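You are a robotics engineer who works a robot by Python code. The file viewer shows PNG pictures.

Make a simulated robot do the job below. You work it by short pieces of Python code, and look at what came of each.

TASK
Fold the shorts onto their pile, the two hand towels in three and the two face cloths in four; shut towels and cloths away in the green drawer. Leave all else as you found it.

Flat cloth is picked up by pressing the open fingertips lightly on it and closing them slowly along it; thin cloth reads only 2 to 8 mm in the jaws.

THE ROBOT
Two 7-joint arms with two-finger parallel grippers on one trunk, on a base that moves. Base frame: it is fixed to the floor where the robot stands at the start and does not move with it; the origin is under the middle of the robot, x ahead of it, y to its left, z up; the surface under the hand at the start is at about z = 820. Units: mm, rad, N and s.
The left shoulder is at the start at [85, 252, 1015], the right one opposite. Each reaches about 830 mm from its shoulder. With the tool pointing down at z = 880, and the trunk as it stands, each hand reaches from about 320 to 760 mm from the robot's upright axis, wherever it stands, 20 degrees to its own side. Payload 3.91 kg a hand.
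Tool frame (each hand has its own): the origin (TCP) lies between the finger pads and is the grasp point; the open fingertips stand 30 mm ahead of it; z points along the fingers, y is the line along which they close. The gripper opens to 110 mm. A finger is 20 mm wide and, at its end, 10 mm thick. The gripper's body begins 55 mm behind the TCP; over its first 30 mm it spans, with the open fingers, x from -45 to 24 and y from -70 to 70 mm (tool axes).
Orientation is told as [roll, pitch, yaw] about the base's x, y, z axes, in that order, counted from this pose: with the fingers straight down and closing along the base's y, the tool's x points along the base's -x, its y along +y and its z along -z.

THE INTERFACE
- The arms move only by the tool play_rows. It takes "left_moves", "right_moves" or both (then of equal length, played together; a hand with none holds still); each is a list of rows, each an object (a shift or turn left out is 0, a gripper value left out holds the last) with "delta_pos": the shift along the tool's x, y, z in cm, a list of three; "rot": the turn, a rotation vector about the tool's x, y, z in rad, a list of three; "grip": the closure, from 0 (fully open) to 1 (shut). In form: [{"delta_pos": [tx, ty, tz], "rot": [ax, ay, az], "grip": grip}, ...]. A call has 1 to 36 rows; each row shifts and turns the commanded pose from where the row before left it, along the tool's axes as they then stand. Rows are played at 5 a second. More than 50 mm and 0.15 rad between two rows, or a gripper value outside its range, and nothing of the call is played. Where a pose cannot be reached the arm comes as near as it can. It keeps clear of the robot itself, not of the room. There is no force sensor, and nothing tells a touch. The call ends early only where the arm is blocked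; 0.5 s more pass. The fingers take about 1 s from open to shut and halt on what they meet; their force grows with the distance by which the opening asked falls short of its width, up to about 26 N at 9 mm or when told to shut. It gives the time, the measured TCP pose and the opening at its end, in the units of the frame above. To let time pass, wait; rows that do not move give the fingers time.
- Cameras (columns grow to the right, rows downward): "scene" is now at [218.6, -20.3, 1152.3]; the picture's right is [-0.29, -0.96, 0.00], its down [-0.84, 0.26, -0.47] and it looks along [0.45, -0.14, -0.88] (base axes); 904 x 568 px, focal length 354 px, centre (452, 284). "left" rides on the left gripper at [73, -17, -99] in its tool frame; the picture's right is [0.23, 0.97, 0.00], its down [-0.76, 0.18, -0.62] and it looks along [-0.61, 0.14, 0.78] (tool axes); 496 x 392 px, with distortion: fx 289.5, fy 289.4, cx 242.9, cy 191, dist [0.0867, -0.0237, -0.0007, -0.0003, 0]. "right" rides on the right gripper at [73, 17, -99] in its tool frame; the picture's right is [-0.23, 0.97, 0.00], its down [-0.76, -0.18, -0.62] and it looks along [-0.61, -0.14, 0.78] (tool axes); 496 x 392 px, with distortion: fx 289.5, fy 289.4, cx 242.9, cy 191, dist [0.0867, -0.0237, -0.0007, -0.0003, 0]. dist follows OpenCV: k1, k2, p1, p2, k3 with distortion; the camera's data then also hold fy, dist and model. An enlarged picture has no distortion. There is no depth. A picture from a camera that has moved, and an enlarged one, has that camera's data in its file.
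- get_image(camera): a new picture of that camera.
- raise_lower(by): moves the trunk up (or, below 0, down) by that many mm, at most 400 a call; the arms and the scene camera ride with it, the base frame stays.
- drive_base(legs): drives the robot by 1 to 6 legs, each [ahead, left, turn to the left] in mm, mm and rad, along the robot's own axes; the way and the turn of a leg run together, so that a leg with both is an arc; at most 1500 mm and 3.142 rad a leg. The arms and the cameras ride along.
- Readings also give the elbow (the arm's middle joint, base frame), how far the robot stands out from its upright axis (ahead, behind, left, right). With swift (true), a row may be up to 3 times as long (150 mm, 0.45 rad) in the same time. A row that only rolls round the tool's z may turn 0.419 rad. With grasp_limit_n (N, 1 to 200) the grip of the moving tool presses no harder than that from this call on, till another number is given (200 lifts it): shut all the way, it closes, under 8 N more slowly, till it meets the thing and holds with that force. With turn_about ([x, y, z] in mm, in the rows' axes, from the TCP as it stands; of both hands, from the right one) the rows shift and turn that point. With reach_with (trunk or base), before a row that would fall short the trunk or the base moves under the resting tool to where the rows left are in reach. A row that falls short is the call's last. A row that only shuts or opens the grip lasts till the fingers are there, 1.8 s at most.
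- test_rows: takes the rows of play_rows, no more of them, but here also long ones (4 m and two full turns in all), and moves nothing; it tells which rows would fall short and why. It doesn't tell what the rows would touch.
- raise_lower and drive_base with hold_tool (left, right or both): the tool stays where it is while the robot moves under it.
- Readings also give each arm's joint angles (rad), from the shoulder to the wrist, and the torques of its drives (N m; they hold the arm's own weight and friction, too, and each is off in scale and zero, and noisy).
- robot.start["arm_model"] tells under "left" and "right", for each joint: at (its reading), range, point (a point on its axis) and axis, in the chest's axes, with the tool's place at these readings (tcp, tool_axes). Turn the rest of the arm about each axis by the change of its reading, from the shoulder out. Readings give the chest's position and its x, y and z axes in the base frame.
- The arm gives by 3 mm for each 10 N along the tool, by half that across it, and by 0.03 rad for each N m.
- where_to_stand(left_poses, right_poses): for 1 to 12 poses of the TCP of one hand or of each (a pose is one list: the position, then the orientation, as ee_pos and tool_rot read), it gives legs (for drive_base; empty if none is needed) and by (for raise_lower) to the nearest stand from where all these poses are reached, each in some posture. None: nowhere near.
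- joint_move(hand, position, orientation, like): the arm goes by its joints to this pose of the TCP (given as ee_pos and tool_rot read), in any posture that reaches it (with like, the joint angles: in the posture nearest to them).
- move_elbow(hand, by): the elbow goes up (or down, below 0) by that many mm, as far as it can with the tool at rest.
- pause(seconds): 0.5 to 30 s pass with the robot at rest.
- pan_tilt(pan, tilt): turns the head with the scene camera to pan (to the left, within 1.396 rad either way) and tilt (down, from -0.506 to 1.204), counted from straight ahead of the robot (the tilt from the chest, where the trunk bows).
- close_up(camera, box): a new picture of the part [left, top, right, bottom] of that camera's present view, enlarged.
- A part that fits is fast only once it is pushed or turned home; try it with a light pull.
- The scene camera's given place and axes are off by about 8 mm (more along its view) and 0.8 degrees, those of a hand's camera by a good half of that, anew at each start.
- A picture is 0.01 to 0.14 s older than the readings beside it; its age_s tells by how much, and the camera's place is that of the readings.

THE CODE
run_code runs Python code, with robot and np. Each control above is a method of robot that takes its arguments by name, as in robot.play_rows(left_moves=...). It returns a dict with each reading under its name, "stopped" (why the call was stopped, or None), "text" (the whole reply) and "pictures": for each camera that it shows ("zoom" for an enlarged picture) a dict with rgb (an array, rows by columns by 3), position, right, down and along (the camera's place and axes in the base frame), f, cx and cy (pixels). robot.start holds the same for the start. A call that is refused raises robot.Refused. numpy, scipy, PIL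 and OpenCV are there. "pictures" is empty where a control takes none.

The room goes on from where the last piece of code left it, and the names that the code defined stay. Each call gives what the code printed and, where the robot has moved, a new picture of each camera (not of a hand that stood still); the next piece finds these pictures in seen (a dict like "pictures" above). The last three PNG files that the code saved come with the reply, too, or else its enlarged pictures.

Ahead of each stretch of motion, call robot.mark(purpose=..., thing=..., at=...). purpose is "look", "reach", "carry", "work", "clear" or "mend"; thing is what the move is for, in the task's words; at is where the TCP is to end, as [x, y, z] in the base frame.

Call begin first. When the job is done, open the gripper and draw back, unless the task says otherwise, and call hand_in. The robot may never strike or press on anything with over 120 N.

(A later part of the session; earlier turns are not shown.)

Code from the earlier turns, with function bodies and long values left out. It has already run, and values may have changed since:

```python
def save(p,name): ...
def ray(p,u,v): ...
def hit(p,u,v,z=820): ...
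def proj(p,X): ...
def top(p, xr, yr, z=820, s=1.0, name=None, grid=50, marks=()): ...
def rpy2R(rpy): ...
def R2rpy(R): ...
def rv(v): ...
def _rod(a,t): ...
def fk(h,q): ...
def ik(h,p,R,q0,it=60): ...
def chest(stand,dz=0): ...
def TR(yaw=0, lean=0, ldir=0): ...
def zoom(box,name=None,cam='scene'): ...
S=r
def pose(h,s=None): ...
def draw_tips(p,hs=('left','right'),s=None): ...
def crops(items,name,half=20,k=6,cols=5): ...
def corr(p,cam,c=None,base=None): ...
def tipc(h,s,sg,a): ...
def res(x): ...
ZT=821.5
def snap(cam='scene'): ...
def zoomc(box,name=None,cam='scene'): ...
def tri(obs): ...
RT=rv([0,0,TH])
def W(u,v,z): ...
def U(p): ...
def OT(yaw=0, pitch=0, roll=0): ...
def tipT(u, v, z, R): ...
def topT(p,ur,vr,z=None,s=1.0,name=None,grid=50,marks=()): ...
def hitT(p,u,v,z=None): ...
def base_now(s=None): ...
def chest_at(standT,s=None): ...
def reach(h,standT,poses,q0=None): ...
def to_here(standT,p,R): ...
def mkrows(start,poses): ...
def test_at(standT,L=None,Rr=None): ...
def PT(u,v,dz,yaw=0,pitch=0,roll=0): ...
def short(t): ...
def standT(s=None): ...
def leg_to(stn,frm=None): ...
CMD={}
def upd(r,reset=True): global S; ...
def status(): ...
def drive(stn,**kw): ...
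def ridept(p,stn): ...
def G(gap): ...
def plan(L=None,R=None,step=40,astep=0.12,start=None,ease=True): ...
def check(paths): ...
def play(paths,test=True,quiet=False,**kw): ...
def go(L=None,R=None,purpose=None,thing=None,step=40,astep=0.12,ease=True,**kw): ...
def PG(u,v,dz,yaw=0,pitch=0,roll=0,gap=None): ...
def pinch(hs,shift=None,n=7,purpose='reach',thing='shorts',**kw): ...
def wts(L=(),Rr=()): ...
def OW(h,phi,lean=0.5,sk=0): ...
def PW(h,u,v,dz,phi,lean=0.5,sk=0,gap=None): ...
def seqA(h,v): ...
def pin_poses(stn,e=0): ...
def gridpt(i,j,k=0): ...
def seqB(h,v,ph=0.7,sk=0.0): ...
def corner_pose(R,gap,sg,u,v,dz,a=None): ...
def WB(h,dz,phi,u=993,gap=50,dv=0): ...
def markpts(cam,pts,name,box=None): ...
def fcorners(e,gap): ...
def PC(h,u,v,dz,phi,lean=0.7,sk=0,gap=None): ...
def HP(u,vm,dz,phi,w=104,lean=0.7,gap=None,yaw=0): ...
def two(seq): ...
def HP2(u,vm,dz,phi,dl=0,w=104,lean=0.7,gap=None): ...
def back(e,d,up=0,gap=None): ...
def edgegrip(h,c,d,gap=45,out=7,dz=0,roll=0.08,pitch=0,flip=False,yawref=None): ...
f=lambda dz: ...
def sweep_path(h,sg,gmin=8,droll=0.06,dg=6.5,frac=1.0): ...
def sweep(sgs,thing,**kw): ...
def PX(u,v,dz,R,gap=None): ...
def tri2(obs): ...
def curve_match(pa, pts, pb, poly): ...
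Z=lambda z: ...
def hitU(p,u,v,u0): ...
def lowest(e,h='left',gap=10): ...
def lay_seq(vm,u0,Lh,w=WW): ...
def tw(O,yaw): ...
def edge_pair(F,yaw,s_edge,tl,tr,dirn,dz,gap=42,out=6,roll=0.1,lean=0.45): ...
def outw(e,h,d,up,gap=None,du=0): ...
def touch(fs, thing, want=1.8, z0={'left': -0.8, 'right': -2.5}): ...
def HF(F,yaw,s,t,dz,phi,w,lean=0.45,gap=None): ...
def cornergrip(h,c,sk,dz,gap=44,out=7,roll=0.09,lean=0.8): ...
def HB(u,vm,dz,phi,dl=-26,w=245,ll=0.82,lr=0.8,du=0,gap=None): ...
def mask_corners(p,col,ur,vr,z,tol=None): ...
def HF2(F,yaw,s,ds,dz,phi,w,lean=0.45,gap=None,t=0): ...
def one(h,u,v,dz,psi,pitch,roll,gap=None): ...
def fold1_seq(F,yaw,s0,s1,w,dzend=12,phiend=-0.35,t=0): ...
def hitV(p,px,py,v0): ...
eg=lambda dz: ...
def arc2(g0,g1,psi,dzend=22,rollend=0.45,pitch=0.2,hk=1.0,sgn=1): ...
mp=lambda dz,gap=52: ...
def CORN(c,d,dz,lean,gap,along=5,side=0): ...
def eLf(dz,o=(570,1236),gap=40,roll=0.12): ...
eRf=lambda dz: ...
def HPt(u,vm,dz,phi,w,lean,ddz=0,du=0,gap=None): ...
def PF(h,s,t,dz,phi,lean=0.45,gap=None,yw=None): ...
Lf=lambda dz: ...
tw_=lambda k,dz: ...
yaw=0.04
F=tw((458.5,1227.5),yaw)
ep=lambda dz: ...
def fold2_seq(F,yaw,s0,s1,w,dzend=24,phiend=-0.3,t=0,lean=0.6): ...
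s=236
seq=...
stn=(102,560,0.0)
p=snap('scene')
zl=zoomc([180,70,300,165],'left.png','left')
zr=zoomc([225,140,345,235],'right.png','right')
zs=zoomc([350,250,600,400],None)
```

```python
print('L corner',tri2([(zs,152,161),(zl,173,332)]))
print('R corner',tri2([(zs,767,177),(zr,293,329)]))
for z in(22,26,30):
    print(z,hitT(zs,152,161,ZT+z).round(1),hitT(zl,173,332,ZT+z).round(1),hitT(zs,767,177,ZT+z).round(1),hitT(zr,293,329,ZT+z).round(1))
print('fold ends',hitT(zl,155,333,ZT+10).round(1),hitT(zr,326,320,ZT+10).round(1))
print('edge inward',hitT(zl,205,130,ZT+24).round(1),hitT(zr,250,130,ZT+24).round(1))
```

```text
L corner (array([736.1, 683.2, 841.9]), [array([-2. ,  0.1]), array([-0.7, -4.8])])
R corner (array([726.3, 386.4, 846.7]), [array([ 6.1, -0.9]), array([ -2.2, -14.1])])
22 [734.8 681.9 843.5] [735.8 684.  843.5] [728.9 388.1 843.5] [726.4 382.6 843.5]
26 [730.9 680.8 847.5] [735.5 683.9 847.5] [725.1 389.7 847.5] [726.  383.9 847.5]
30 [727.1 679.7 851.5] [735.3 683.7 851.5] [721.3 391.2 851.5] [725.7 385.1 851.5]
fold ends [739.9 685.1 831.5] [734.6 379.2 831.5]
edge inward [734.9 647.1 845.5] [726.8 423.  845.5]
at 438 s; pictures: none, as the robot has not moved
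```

```python
def stackpose(psi,pitch,sg,g,T,c,dz,cap=0.6,grip=None):
    """inner finger (side -sg) stands with its lowest edge at c,dz; the outer finger's lowest edge is T lower"""
    rho=float(np.clip(np.arcsin(np.clip(T/(g+8)/np.cos(pitch)**0,-1,1)),-cap,cap))
    R=OT(psi,pitch,-sg*rho); a=10*np.sign(-R[2,0]) if abs(R[2,0])>0.02 else 0
    y=-sg*(g/2+(8 if T<0 else 0))
    return (W(c[0],c[1],ZT+dz)-R@np.array([a,y,30]),R,G(g) if grip is None else grip)
def sweep2(specs,thing,g0,gend=6,dg=7,purpose='reach',**kw):
    paths={}; n=int(np.ceil(g0/dg))
    for h,f in specs.items():
        paths[h]=[]
        for i in range(1,n+2):
            g=max(0,g0*(1-i/n)); e=f(max(g,gend)); paths[h].append((e[0],e[1],G(g)))
    robot.mark(purpose=purpose,thing=thing,at=next(iter(paths.values()))[-1][0].tolist())
    return play(paths,**kw)
cL=(735.5-34-8,666); cR=(726.5-34-8,403)
fL=lambda g,dz=9.5:stackpose(np.pi/2-0.02,-0.3,-1,g,-7,cL,dz,cap=0.4)
fR=lambda g,dz=8.5:stackpose(-np.pi/2-0.02,-0.3,1,g,-7,cR,dz,cap=0.4)
for f in(fL,fR):
    for g in(40,6): print([(U(q)-[0,0,ZT]).round(1) for q in fcorners(f(g),g)])
print(check(plan([fL(40,40),fL(40),fL(6)],[fR(40,40),fR(40),fR(6)])))
go([fL(40,42),fL(40,20),fL(40)],[fR(40,42),fR(40,20),fR(40)],purpose='mend',thing='brown hand towel',step=[30,14,6])
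zl=zoomc([130,50,360,232],'left.png','left'); zr=zoomc([140,50,370,232],'right.png','right')
```

```text
[array([741. , 665.1,  16.5]), array([739.7, 646. ,  22.3]), array([701.4, 665.8,  10.7]), array([700.2, 646.8,  16.5])]
[array([706.4, 665.7,  15. ]), array([703.7, 646.7,  20.4]), array([700.9, 665.9,  12.6]), array([698.2, 646.8,  18.1])]
[array([692.4, 402.8,   9.7]), array([691.9, 422. ,  15.5]), array([732. , 402.1,  15.5]), array([731.5, 421.2,  21.3])]
[array([691.9, 402.9,  11.6]), array([689.9, 422. ,  17.1]), array([697.4, 402.7,  14. ]), array([695.5, 421.9,  19.4])]
every row is in reach
t 439.8 stand [104.122 562.038   0.013] stopped None
left tip [719.8 656.1 839.1] gap 40.2 dev [-0.7  0.4  1. ] q [1.829, 0.457, -1.372, 1.377, -1.709, 1.288, -0.75] tq [18.48, 0.67, 7.74, 2.57, -0.15, -0.29, 0.01]
right tip [710.8 412.1 837.6] gap 40.5 dev [-1.2  0.1  0.5] q [1.958, 0.665, -1.59, 1.511, -1.571, 1.152, -0.731] tq [19.41, -0.03, 11.66, 1.04, 0.19, -0.49, 0.25]
at 440 s; pictures: scene, right, left, left.png, right.png
```

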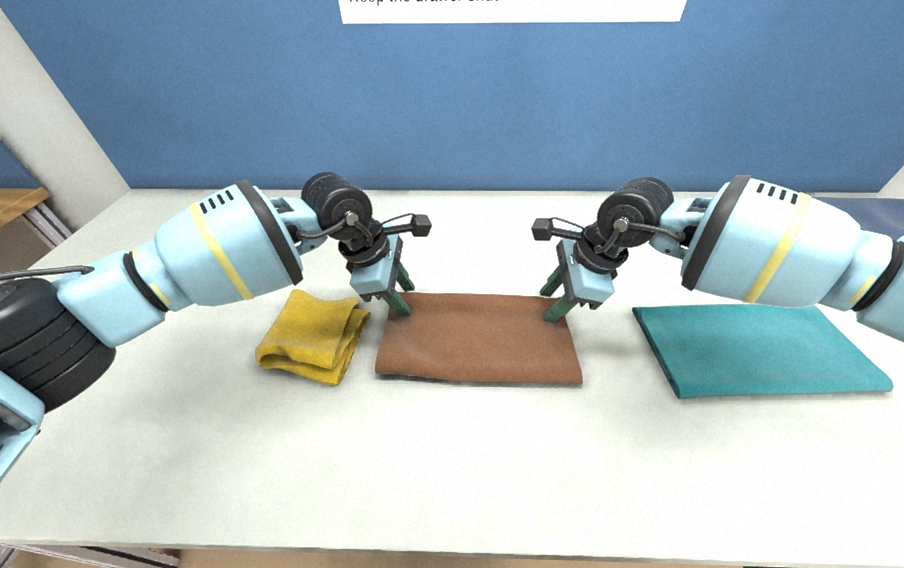

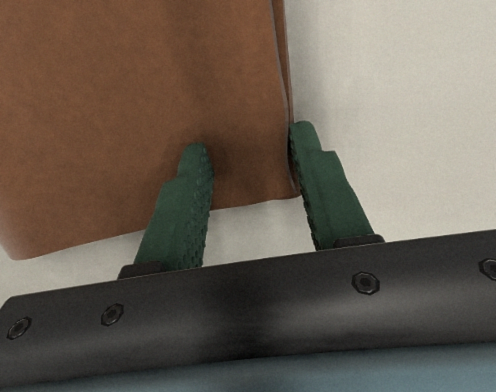

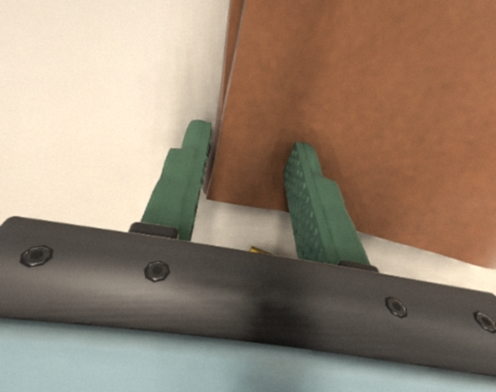

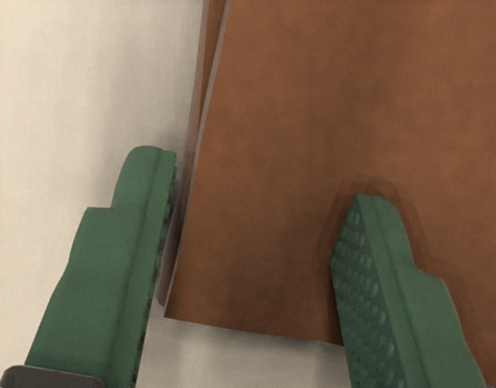

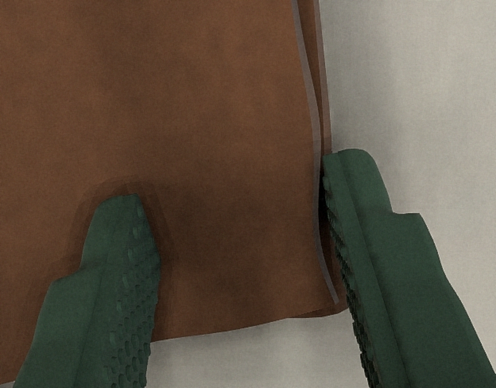

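```python
sweep2({'left':lambda g:fL(g,8.7),'right':lambda g:fR(g,7.5)},'brown hand towel',40,gend=4,dg=7,purpose='mend')
zl=zoomc([130,50,360,232],'left.png','left'); zr=zoomc([140,50,370,232],'right.png','right')
```

```text
t 441.4 stand [104.122 562.038   0.013] stopped None
left tip [700.4 655.9 838.6] gap 8.1 dev [-1.1 -0.4  1.7] q [1.782, 0.592, -1.415, 1.71, -2.016, 1.134, -0.527] tq [15.43, 1.62, 7.35, 1.91, -0.02, -0.06, 0.0]
right tip [692.3 412.8 837.4] gap 7.2 dev [-0.6  0.3  1.7] q [1.951, 0.792, -1.653, 1.82, -1.927, 0.974, -0.471] tq [15.84, 0.98, 9.96, 1.69, 0.08, -0.17, 0.23]
at 441 s; pictures: scene, right, left, left.png, right.png
```

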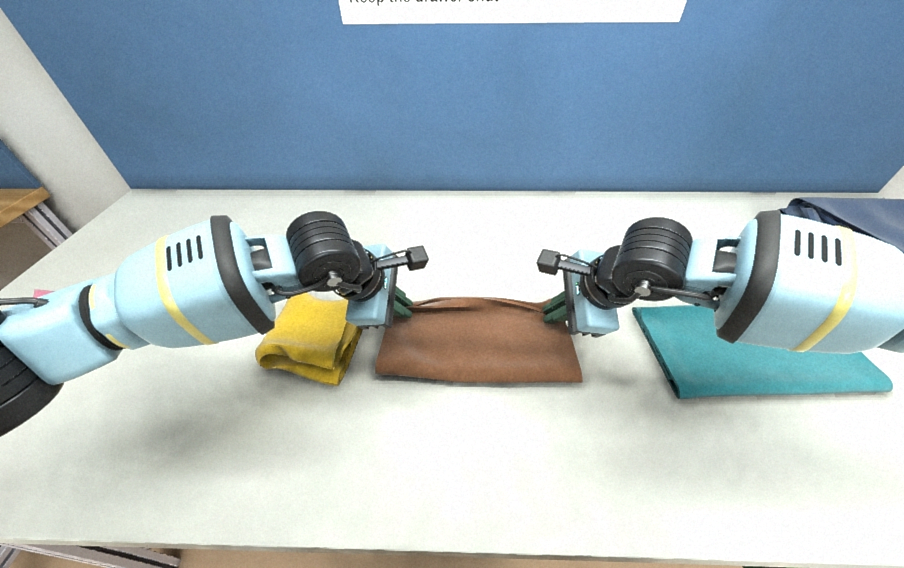

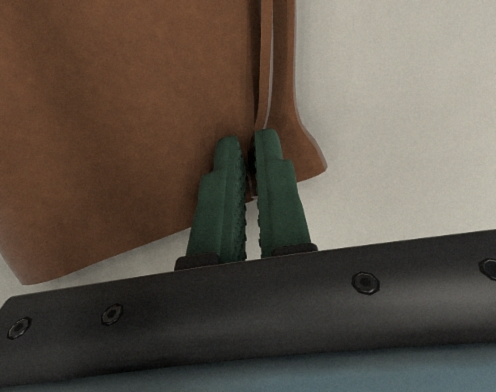

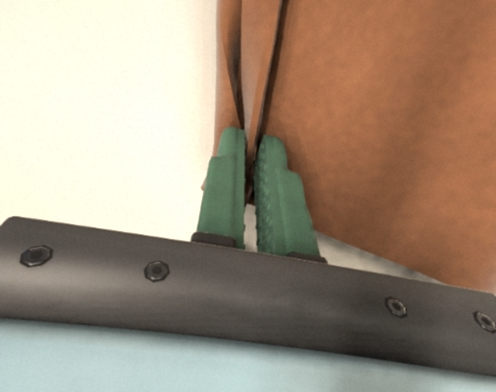

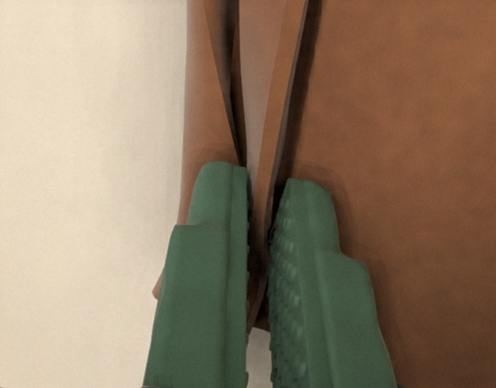

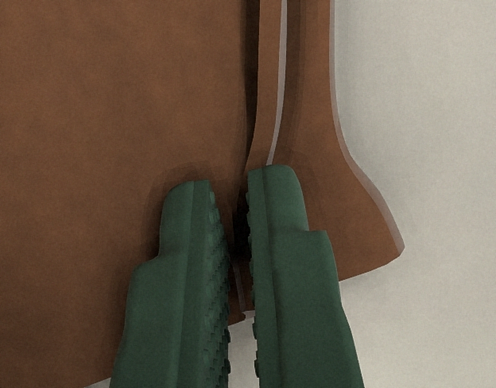

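```python
def rel(h,d,gap=None,dR=None):
    p_,R_=CMD[h]; t=p_+R_@np.array([0,0,30]); R2=R_ if dR is None else RT@rv(dR)@RT.T@R_
    return (t+RT@np.array(d,float)-R2@np.array([0,0,30]),R2,None if gap is None else G(gap))
L=[rel('left',(2,0,3),15),rel('left',(3,0,8),15,(0,0.1,0)),rel('left',(2,0,8),0,(0,0.15,0))]
R=[rel('right',(2,0,3),14),rel('right',(3,0,8),14,(0,0.1,0)),rel('right',(2,0,8),0,(0,0.15,0))]
robot.mark(purpose='mend',thing='brown hand towel',at=L[-1][0].tolist())
play({'left':[L[0],L[1],L[1],L[2],L[2]],'right':[R[0],R[1],R[1],R[2],R[2]]})
zl=zoomc([130,50,360,232],'left.png','left'); zr=zoomc([140,50,370,232],'right.png','right')
```

```text
t 442.8 stand [104.122 562.038   0.013] stopped None
left tip [702.6 656.7 845.4] gap 5.7 dev [-0.9  0.5  0.5] q [1.815, 0.539, -1.386, 1.578, -1.826, 1.229, -0.627] tq [18.36, 0.75, 9.18, 2.75, -0.3, -0.49, -0.04]
right tip [693.8 412.7 844. ] gap 6.0 dev [-1.1  0.4  0.4] q [1.976, 0.738, -1.625, 1.695, -1.707, 1.077, -0.597] tq [19.36, 1.33, 12.57, 0.79, -0.03, -0.63, 0.28]
at 443 s; pictures: scene, right, left, left.png, right.png
```

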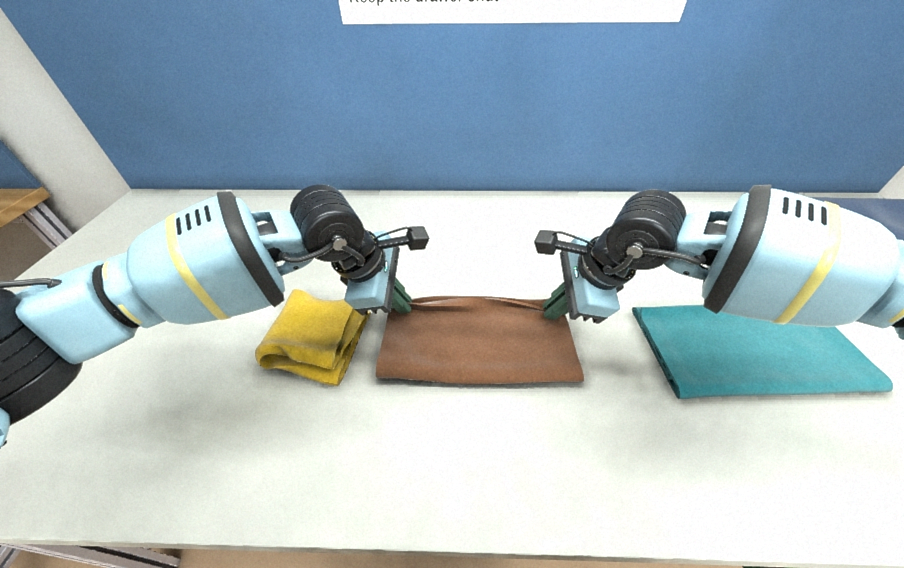

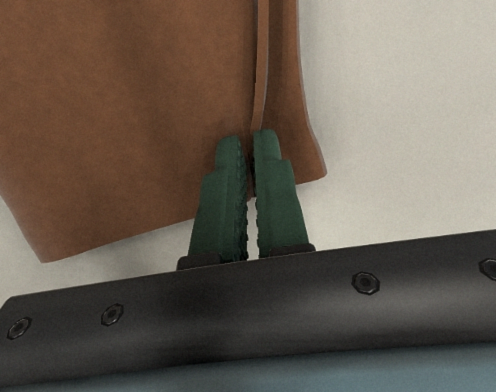

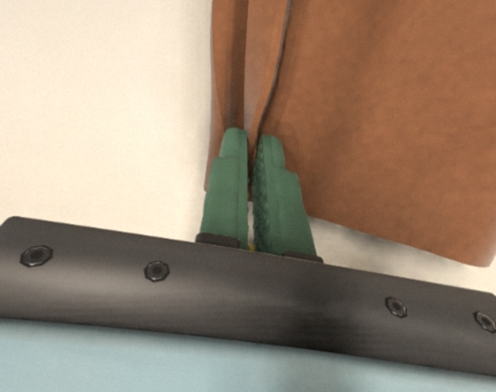

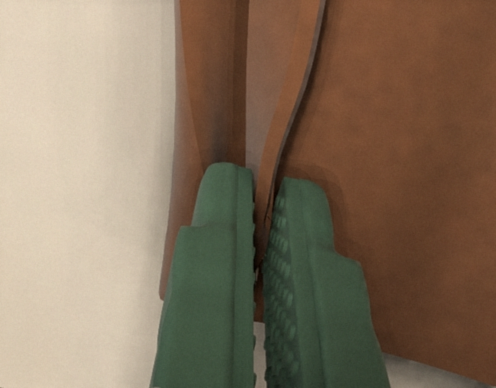

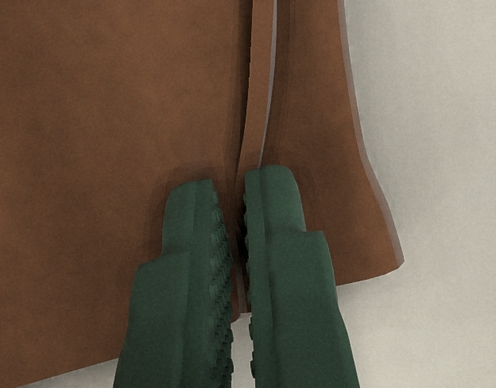

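```python
yawB=-0.035; FB=tw((698,534.5),yawB)
seq=[HF(FB,yawB,-6,0,42,0.1,244,0.35),HF(FB,yawB,-25,0,58,0.0,244,0.4)]
go(*two(seq),purpose='mend',thing='brown hand towel',step=[12,16])
zoom([350,250,600,400],'z.png')
```

```text
t 444.3 stand [104.122 562.038   0.013] stopped None
left tip [676.5 657.3 880.3] gap 5.7 dev [-0.8 -0.   0.8] q [1.841, 0.525, -1.299, 1.471, -1.525, 1.398, -0.723] tq [17.8, 1.31, 8.51, 2.4, 0.01, -0.53, -0.01]
right tip [668.6 414.  879.8] gap 4.8 dev [-0.1  0.6  0.4] q [1.99, 0.74, -1.534, 1.597, -1.379, 1.244, -0.71] tq [19.72, -0.43, 12.69, 0.87, 0.25, -0.51, 0.18]
at 444 s; pictures: scene, right, left, z.png
```

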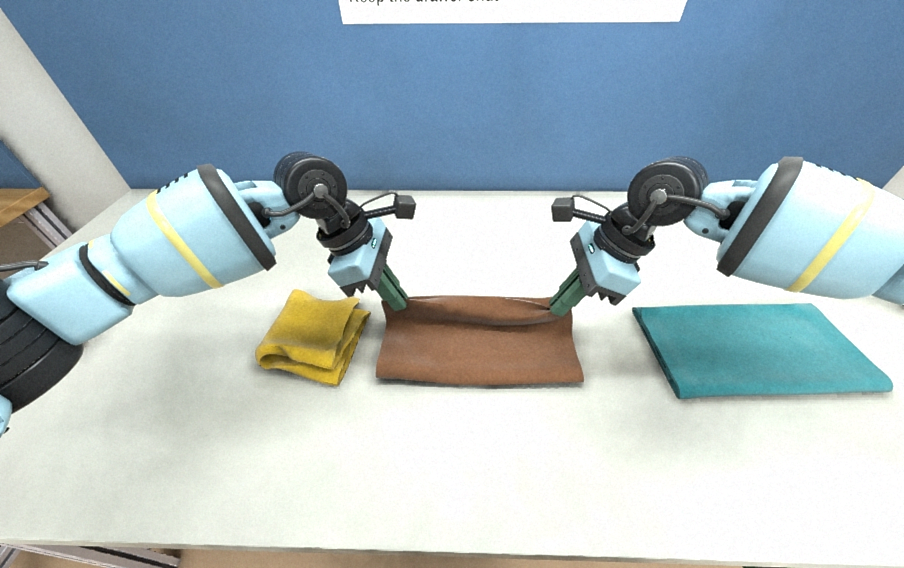

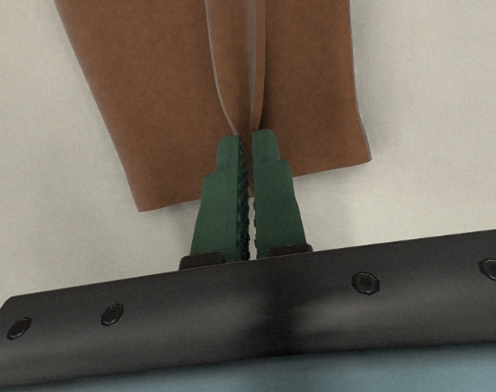

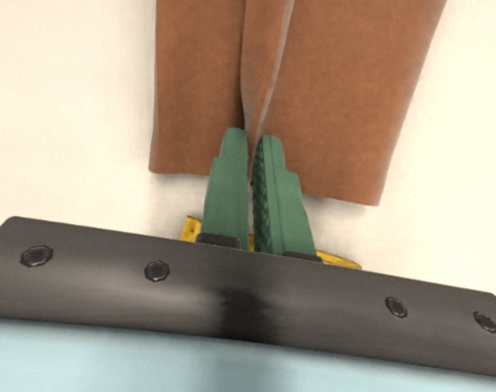

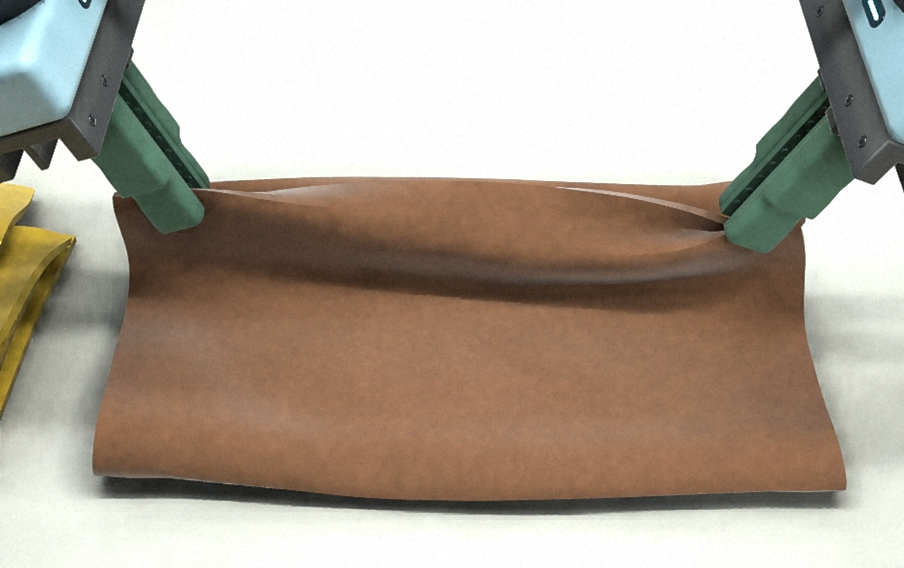

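```python
seq=[HF(FB,yawB,-70,0,98,-0.05,246,0.45),HF(FB,yawB,-130,0,122,0.0,247,0.45),HF(FB,yawB,-190,0,108,0.15,247,0.45)]
go(*two(seq),purpose='mend',thing='brown hand towel',step=[22,26,22])
zl=zoomc([60,0,400,268],'left.png','left'); zr=zoomc([100,0,440,268],'right.png','right')
```

```text
t 446.9 stand [104.122 562.038   0.013] stopped None
left tip [511.3 664.6 930. ] gap 5.7 dev [-1.1 -0.   0.5] q [1.831, 0.857, -1.248, 2.29, -1.641, 1.307, -0.248] tq [13.2, 1.7, 7.91, 0.43, -0.19, -0.25, -0.17]
right tip [502.6 418.5 930.3] gap 4.8 dev [-0.9  0.6  0.8] q [2.079, 1.087, -1.524, 2.379, -1.557, 1.129, -0.257] tq [12.41, -0.13, 11.15, -0.9, -0.04, -0.27, 0.17]
at 447 s; pictures: scene, right, left, left.png, right.png
```

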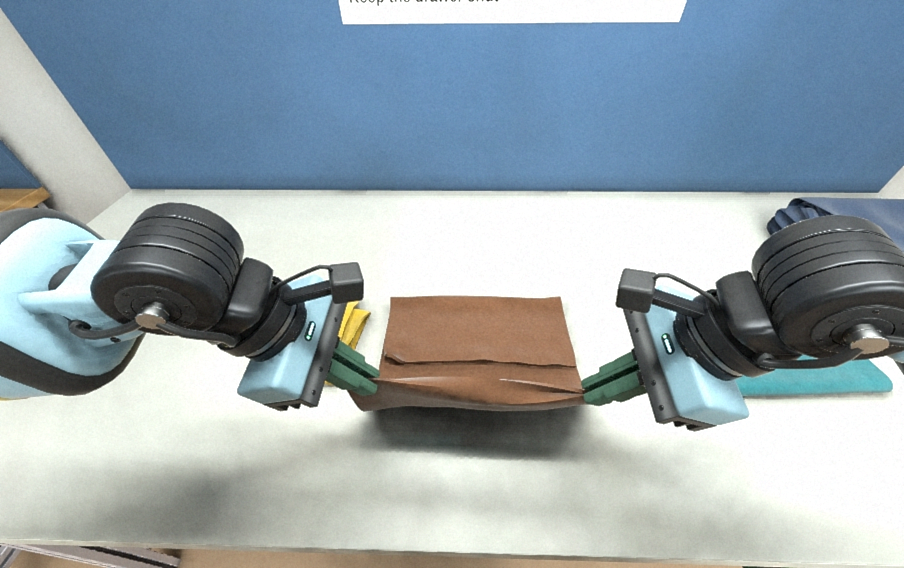

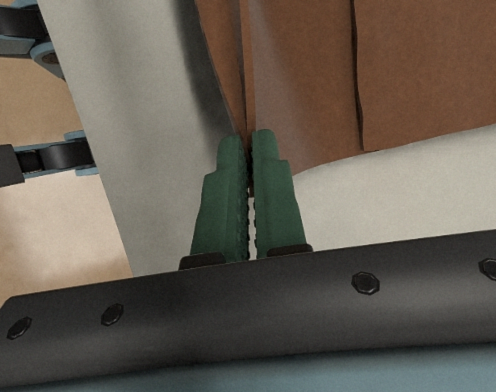

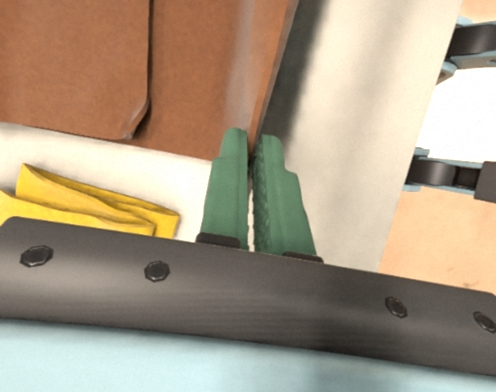

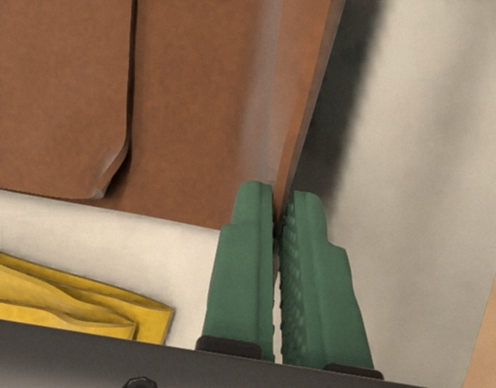

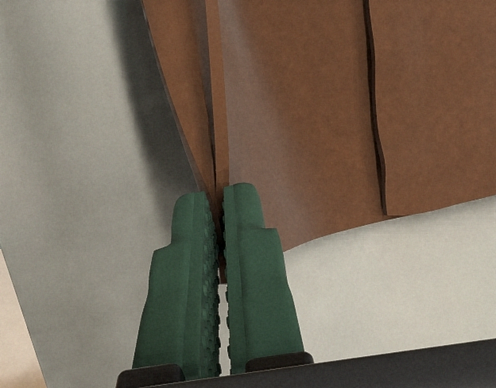

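```python
zs=zoomc([360,280,600,420],'z.png'); zoom([370,335,430,375],'z2.png')
p=snap('scene'); topT(p,(520,780),(350,730),z=ZT+8,s=2,name='t.png')
print('left cam corner',hitT(zl,100,197,ZT+20).round(1),'edge',hitT(zl,127,140,ZT+8).round(1),'right edge',hitT(zr,385,214,ZT+8).round(1))
```

```text
left cam corner [608.3 678.2 841.5] edge [601.2 645.4 829.5] right edge [597.3 387.1 829.5]
at 447 s; pictures: z.png, z2.png, t.png
```

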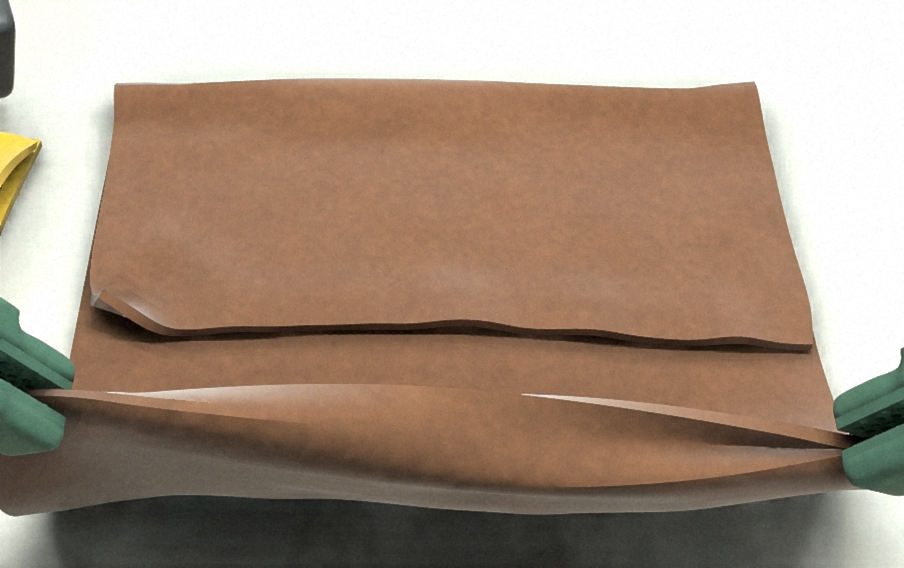

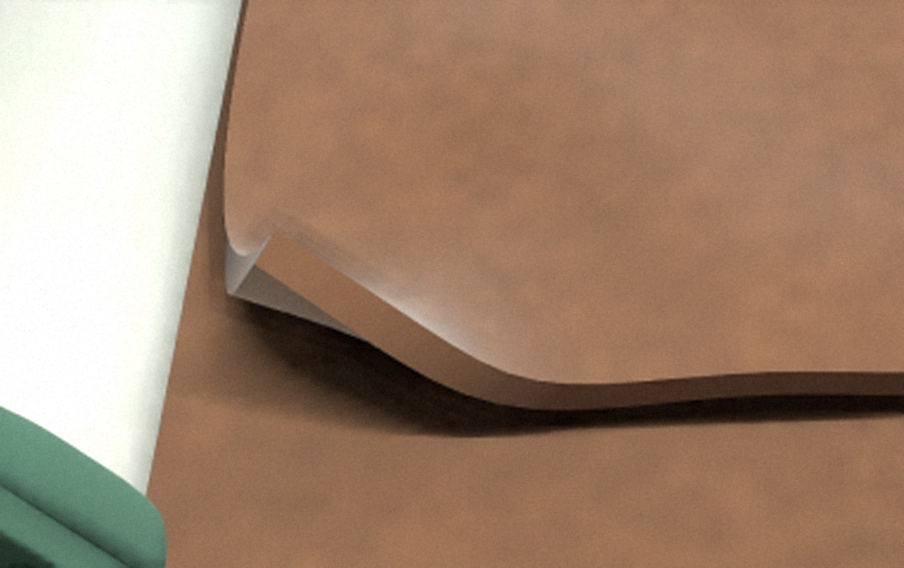

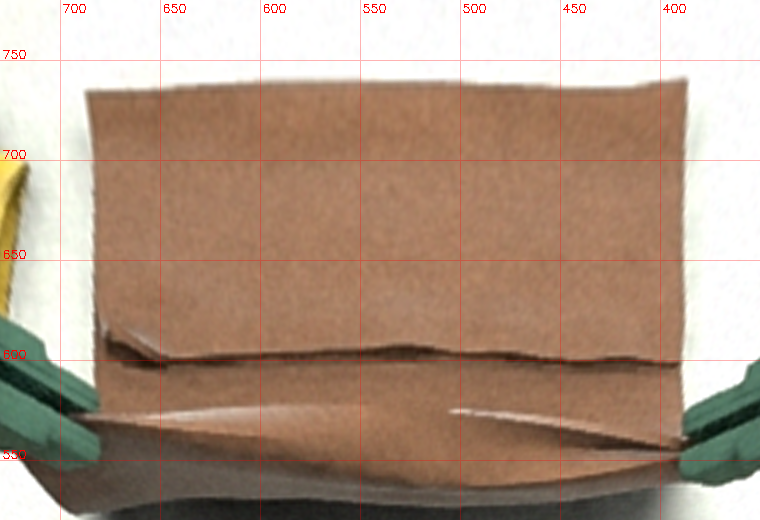

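```python
y2=-0.01; FB2=tw((696,535.5),y2)
seq=[HF(FB,yawB,-135,0,124,0.0,248,0.45),HF(FB2,-0.02,-70,0,104,-0.15,248,0.45),HF(FB2,y2,-24,0,62,-0.2,248,0.42),HF(FB2,y2,-2,0,27,-0.15,247,0.4)]
go(*two(seq),purpose='mend',thing='brown hand towel',step=[24,28,22,13])
zoom([350,250,600,400],'z.png')
```

```text
t 449.9 stand [104.122 562.038   0.013] stopped None
left tip [694.1 659.  848.6] gap 5.7 dev [-1.2 -0.1  0.1] q [1.834, 0.417, -1.33, 1.199, -1.433, 1.457, -0.827] tq [19.71, 1.09, 8.14, 2.2, 0.13, -0.24, 0.0]
right tip [692.  411.9 848.8] gap 4.5 dev [-0.7 -0.3  0.3] q [1.944, 0.606, -1.539, 1.288, -1.253, 1.354, -0.892] tq [21.98, 0.11, 11.14, 0.41, 0.41, -0.25, 0.2]
at 450 s; pictures: scene, right, left, z.png
```

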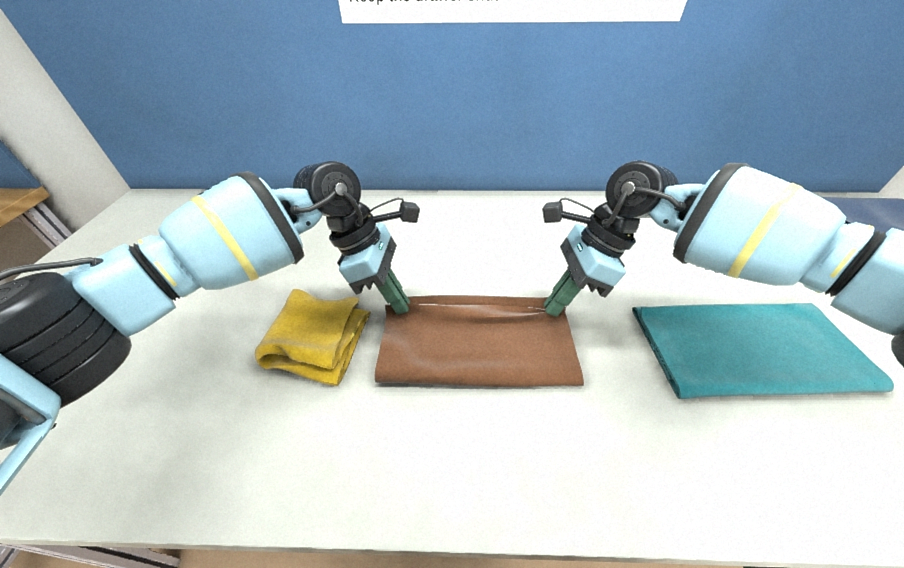

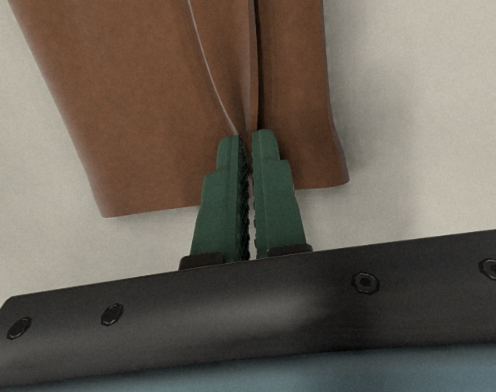

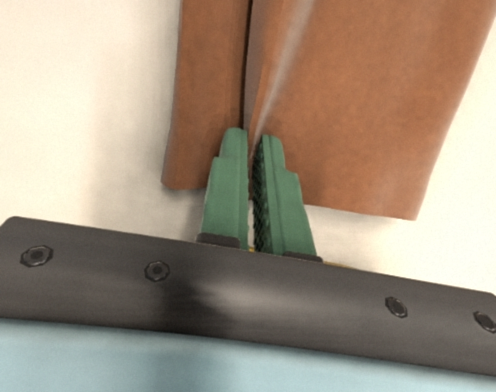

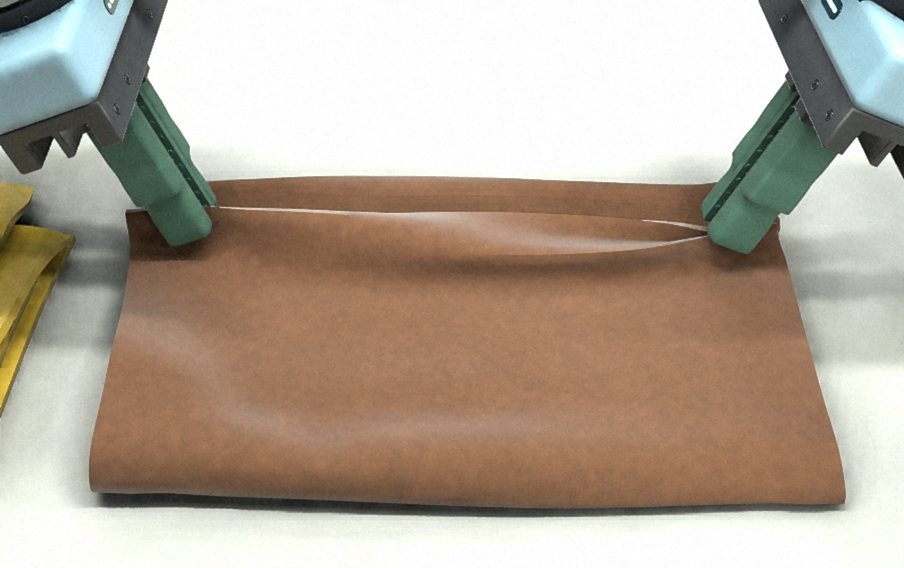

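```python
seq=[HF(FB2,y2,6,0,26,-0.15,247,0.4),HF(FB2,y2,20,0,26,-0.05,250,0.42,30),HF(FB2,y2,42,0,33,0.1,256,0.45,40),HF(FB2,y2,36,0,70,0.15,275,0.45,42),HF(FB2,y2,-30,0,110,0.2,330,0.42,44)]
print(check(plan(*two(seq))))
go(*two(seq),purpose='clear',thing='brown hand towel',step=[8,7,11,25,38])
p=snap('scene'); zoom([350,250,600,400],'z.png'); topT(p,(480,820),(330,760),z=ZT+18,s=2,name='t.png')
```

```text
every row is in reach
t 452.4 stand [104.122 562.038   0.013] stopped None
left tip [667.2 701.3 932.2] gap 43.2 dev [-0.3  0.6  0.7] q [1.887, 0.735, -1.26, 1.74, -1.583, 1.319, -0.67] tq [17.05, 0.5, 8.88, 1.19, 0.05, -0.44, -0.1]
right tip [663.2 371.8 931.4] gap 43.2 dev [-1.2  1.  -0. ] q [2.059, 0.934, -1.499, 1.799, -1.443, 1.183, -0.744] tq [18.28, -0.2, 12.48, 0.32, 0.28, -0.66, 0.19]
at 452 s; pictures: scene, right, left, z.png, t.png
```

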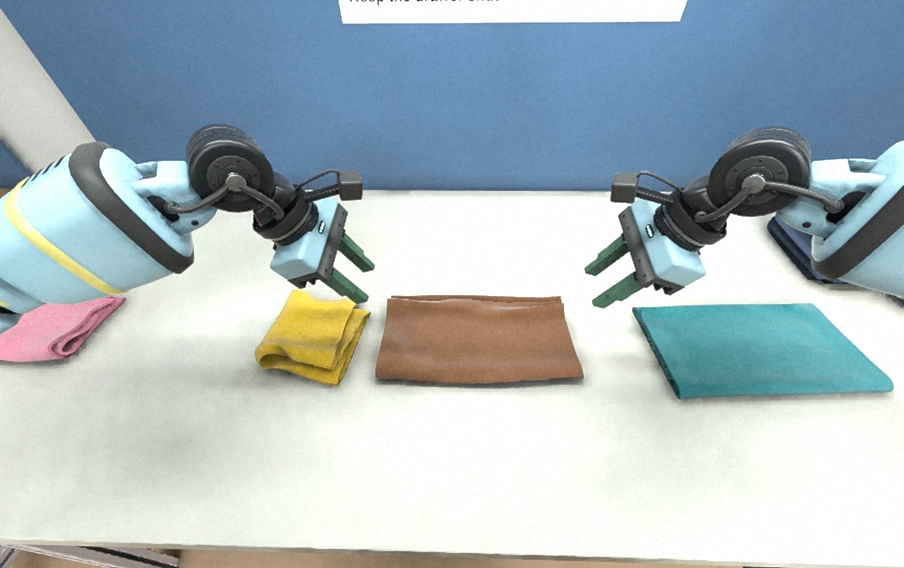

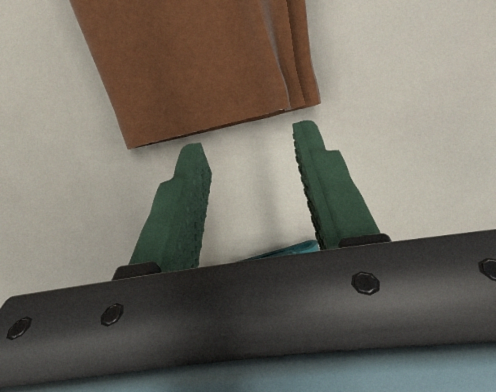

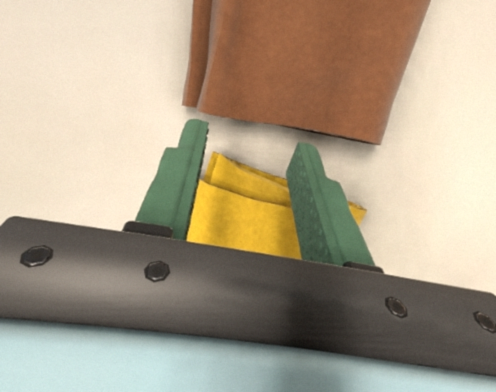

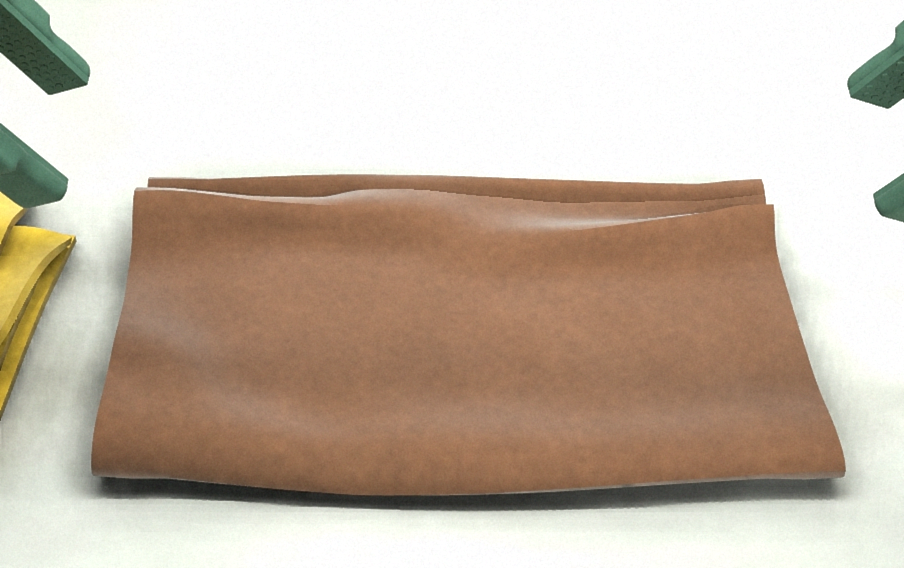

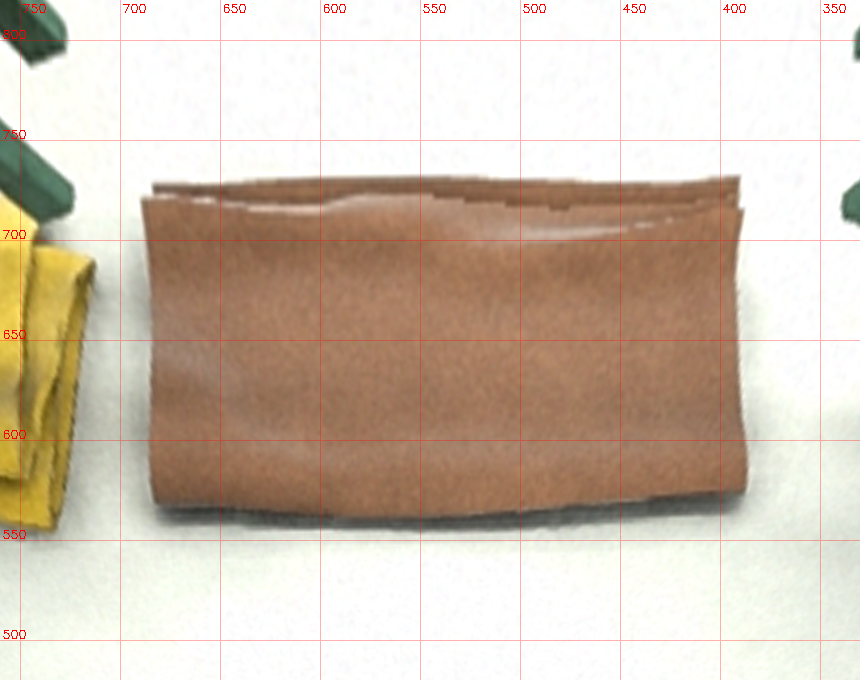

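```python
zl=zoomc([150,0,320,134],'left.png','left'); zr=zoomc([200,0,370,134],'right.png','right')
```

```text
at 452 s; pictures: left.png, right.png
```

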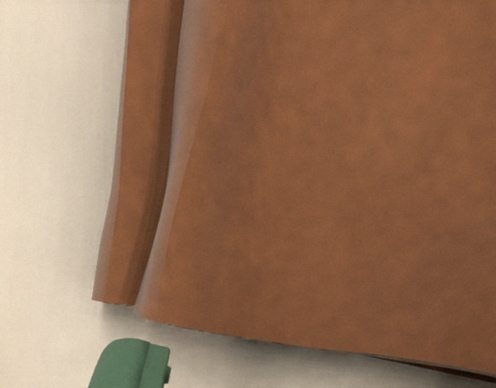

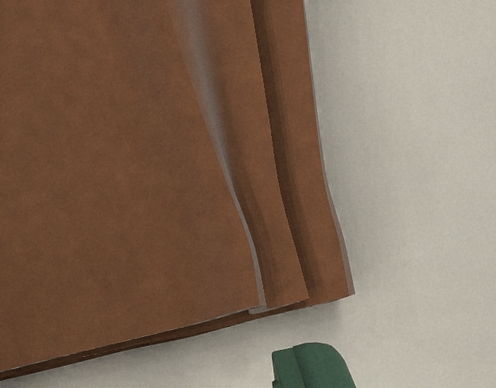

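```python
print({k:v for k,v in S.items() if k not in('pictures','text') and 'joint' not in k})
stn=(-135,100,0.0)
robot.mark(purpose='reach',thing='green drawer',at=ridept(CMD['right'][0],stn).tolist())
drive(stn)
p=snap('scene')
```

```text
{'stopped': None, 'time': 452.4, 'left_ee_pos': [618.8, 751.5, 959.0], 'left_tool_rot': [-0.216, 0.414, 1.529], 'left_finger_gap': 43.2, 'left_elbow': [369.9, 1045.0, 1071.1], 'right_ee_pos': [635.2, 397.8, 958.3], 'right_tool_rot': [0.22, 0.41, -1.436], 'right_finger_gap': 43.2, 'right_elbow': [398.1, 88.9, 1110.1], 'trunk travel left (down, up)': [-376.0, 139.0], 'robot x, y, heading': [70.8, 567.2, 0.072], 'stands out': [610.0, 300.0, 530.0, 570.0], 'chest position': [123.1, 572.4, 1121.3], 'chest axes': [[0.8731, 0.0632, -0.4834], [-0.0722, 0.9974, -0.0001], [0.4821, 0.035, 0.8754]], 'head pan, tilt': [0.0, 0.798]}
t 457.3 stand [-131.103   93.694   -0.011] stopped None
left tip [432.2 219.2 932.2] gap 43.2 dev [0. 0. 0.] q [1.887, 0.735, -1.262, 1.738, -1.583, 1.319, -0.67] tq [16.39, 1.72, 9.11, 1.11, -0.07, -0.54, -0.04]
right tip [ 421.8 -110.4  931.5] gap 43.2 dev [0. 0. 0.] q [2.059, 0.932, -1.499, 1.796, -1.442, 1.185, -0.745] tq [17.79, -0.22, 12.9, 0.27, 0.19, -0.75, 0.17]
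at 457 s; pictures: scene, right, left
```

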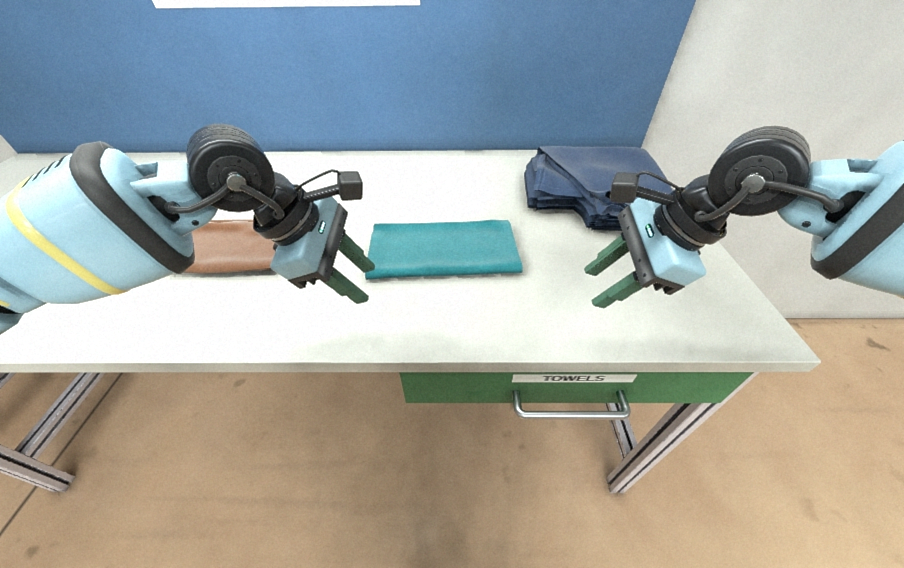

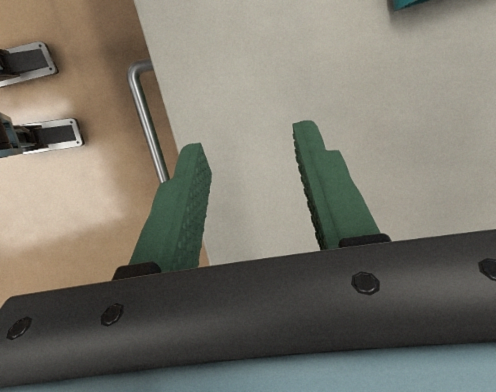

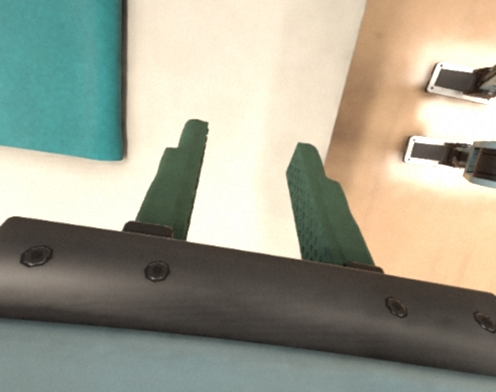

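```python
zs=zoomc([490,350,660,440],'z.png'); zr=zoomc([100,40,260,200],'right.png','right'); zoom([380,340,800,520],'z2.png')
```

```text
at 457 s; pictures: z.png, right.png, z2.png
```

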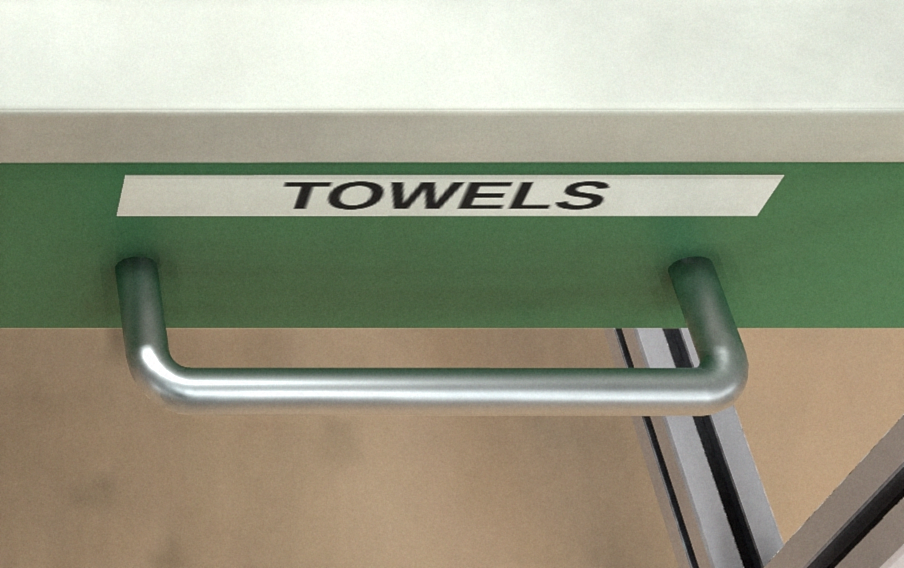

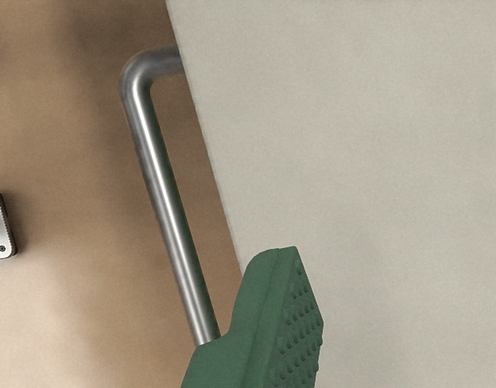

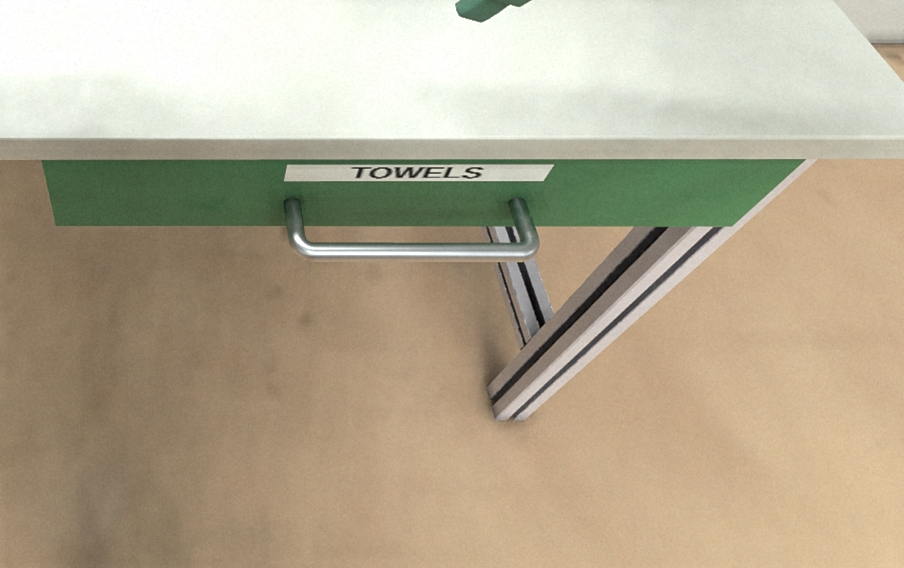

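```python
print('bend',tri2([(zs,160,378),(zr,138,72)]))
for z in(710,720,730,740):
    print(z,'bar mid',hitT(zs,450,390,z).round(1),'roots',hitT(zs,136,266,z).round(1),hitT(zs,690,266,z).round(1),'| right cam bar',hitT(zr,168,210,z).round(1))
print('table edge',hitT(zs,450,110,ZT).round(1),hitT(zr,205,140,ZT).round(1))
print('lower edge of top',hitU(zs,450,163,369).round(1))
print('bar diameter px',47,'f',zs['f'])
```

```text
bend (array([338.3, -20.1, 715.9]), [array([2. , 1.1]), array([ 0.4, -1.9])])
710 bar mid [ 337.5 -111.6  710. ] roots [380.2 -17.7 710. ] [ 380.1 -201.1  710. ] | right cam bar [330.9 -82.3 710. ]
720 bar mid [ 332.9 -108.2  720. ] roots [374.8 -15.9 720. ] [ 374.7 -196.1  720. ] | right cam bar [333.  -82.7 720. ]
730 bar mid [ 328.2 -104.7  730. ] roots [369.5 -14.1 730. ] [ 369.3 -191.2  730. ] | right cam bar [335.  -83.1 730. ]
740 bar mid [ 323.6 -101.3  740. ] roots [364.1 -12.3 740. ] [ 363.9 -186.2  740. ] | right cam bar [337.1 -83.5 740. ]
table edge [368.7 -93.1 821.5] [372.6 -67.8 821.5]
lower edge of top [369.  -99.9 792.5]
bar diameter px 47 f 1884.6
at 457 s; pictures: none, as the robot has not moved
```

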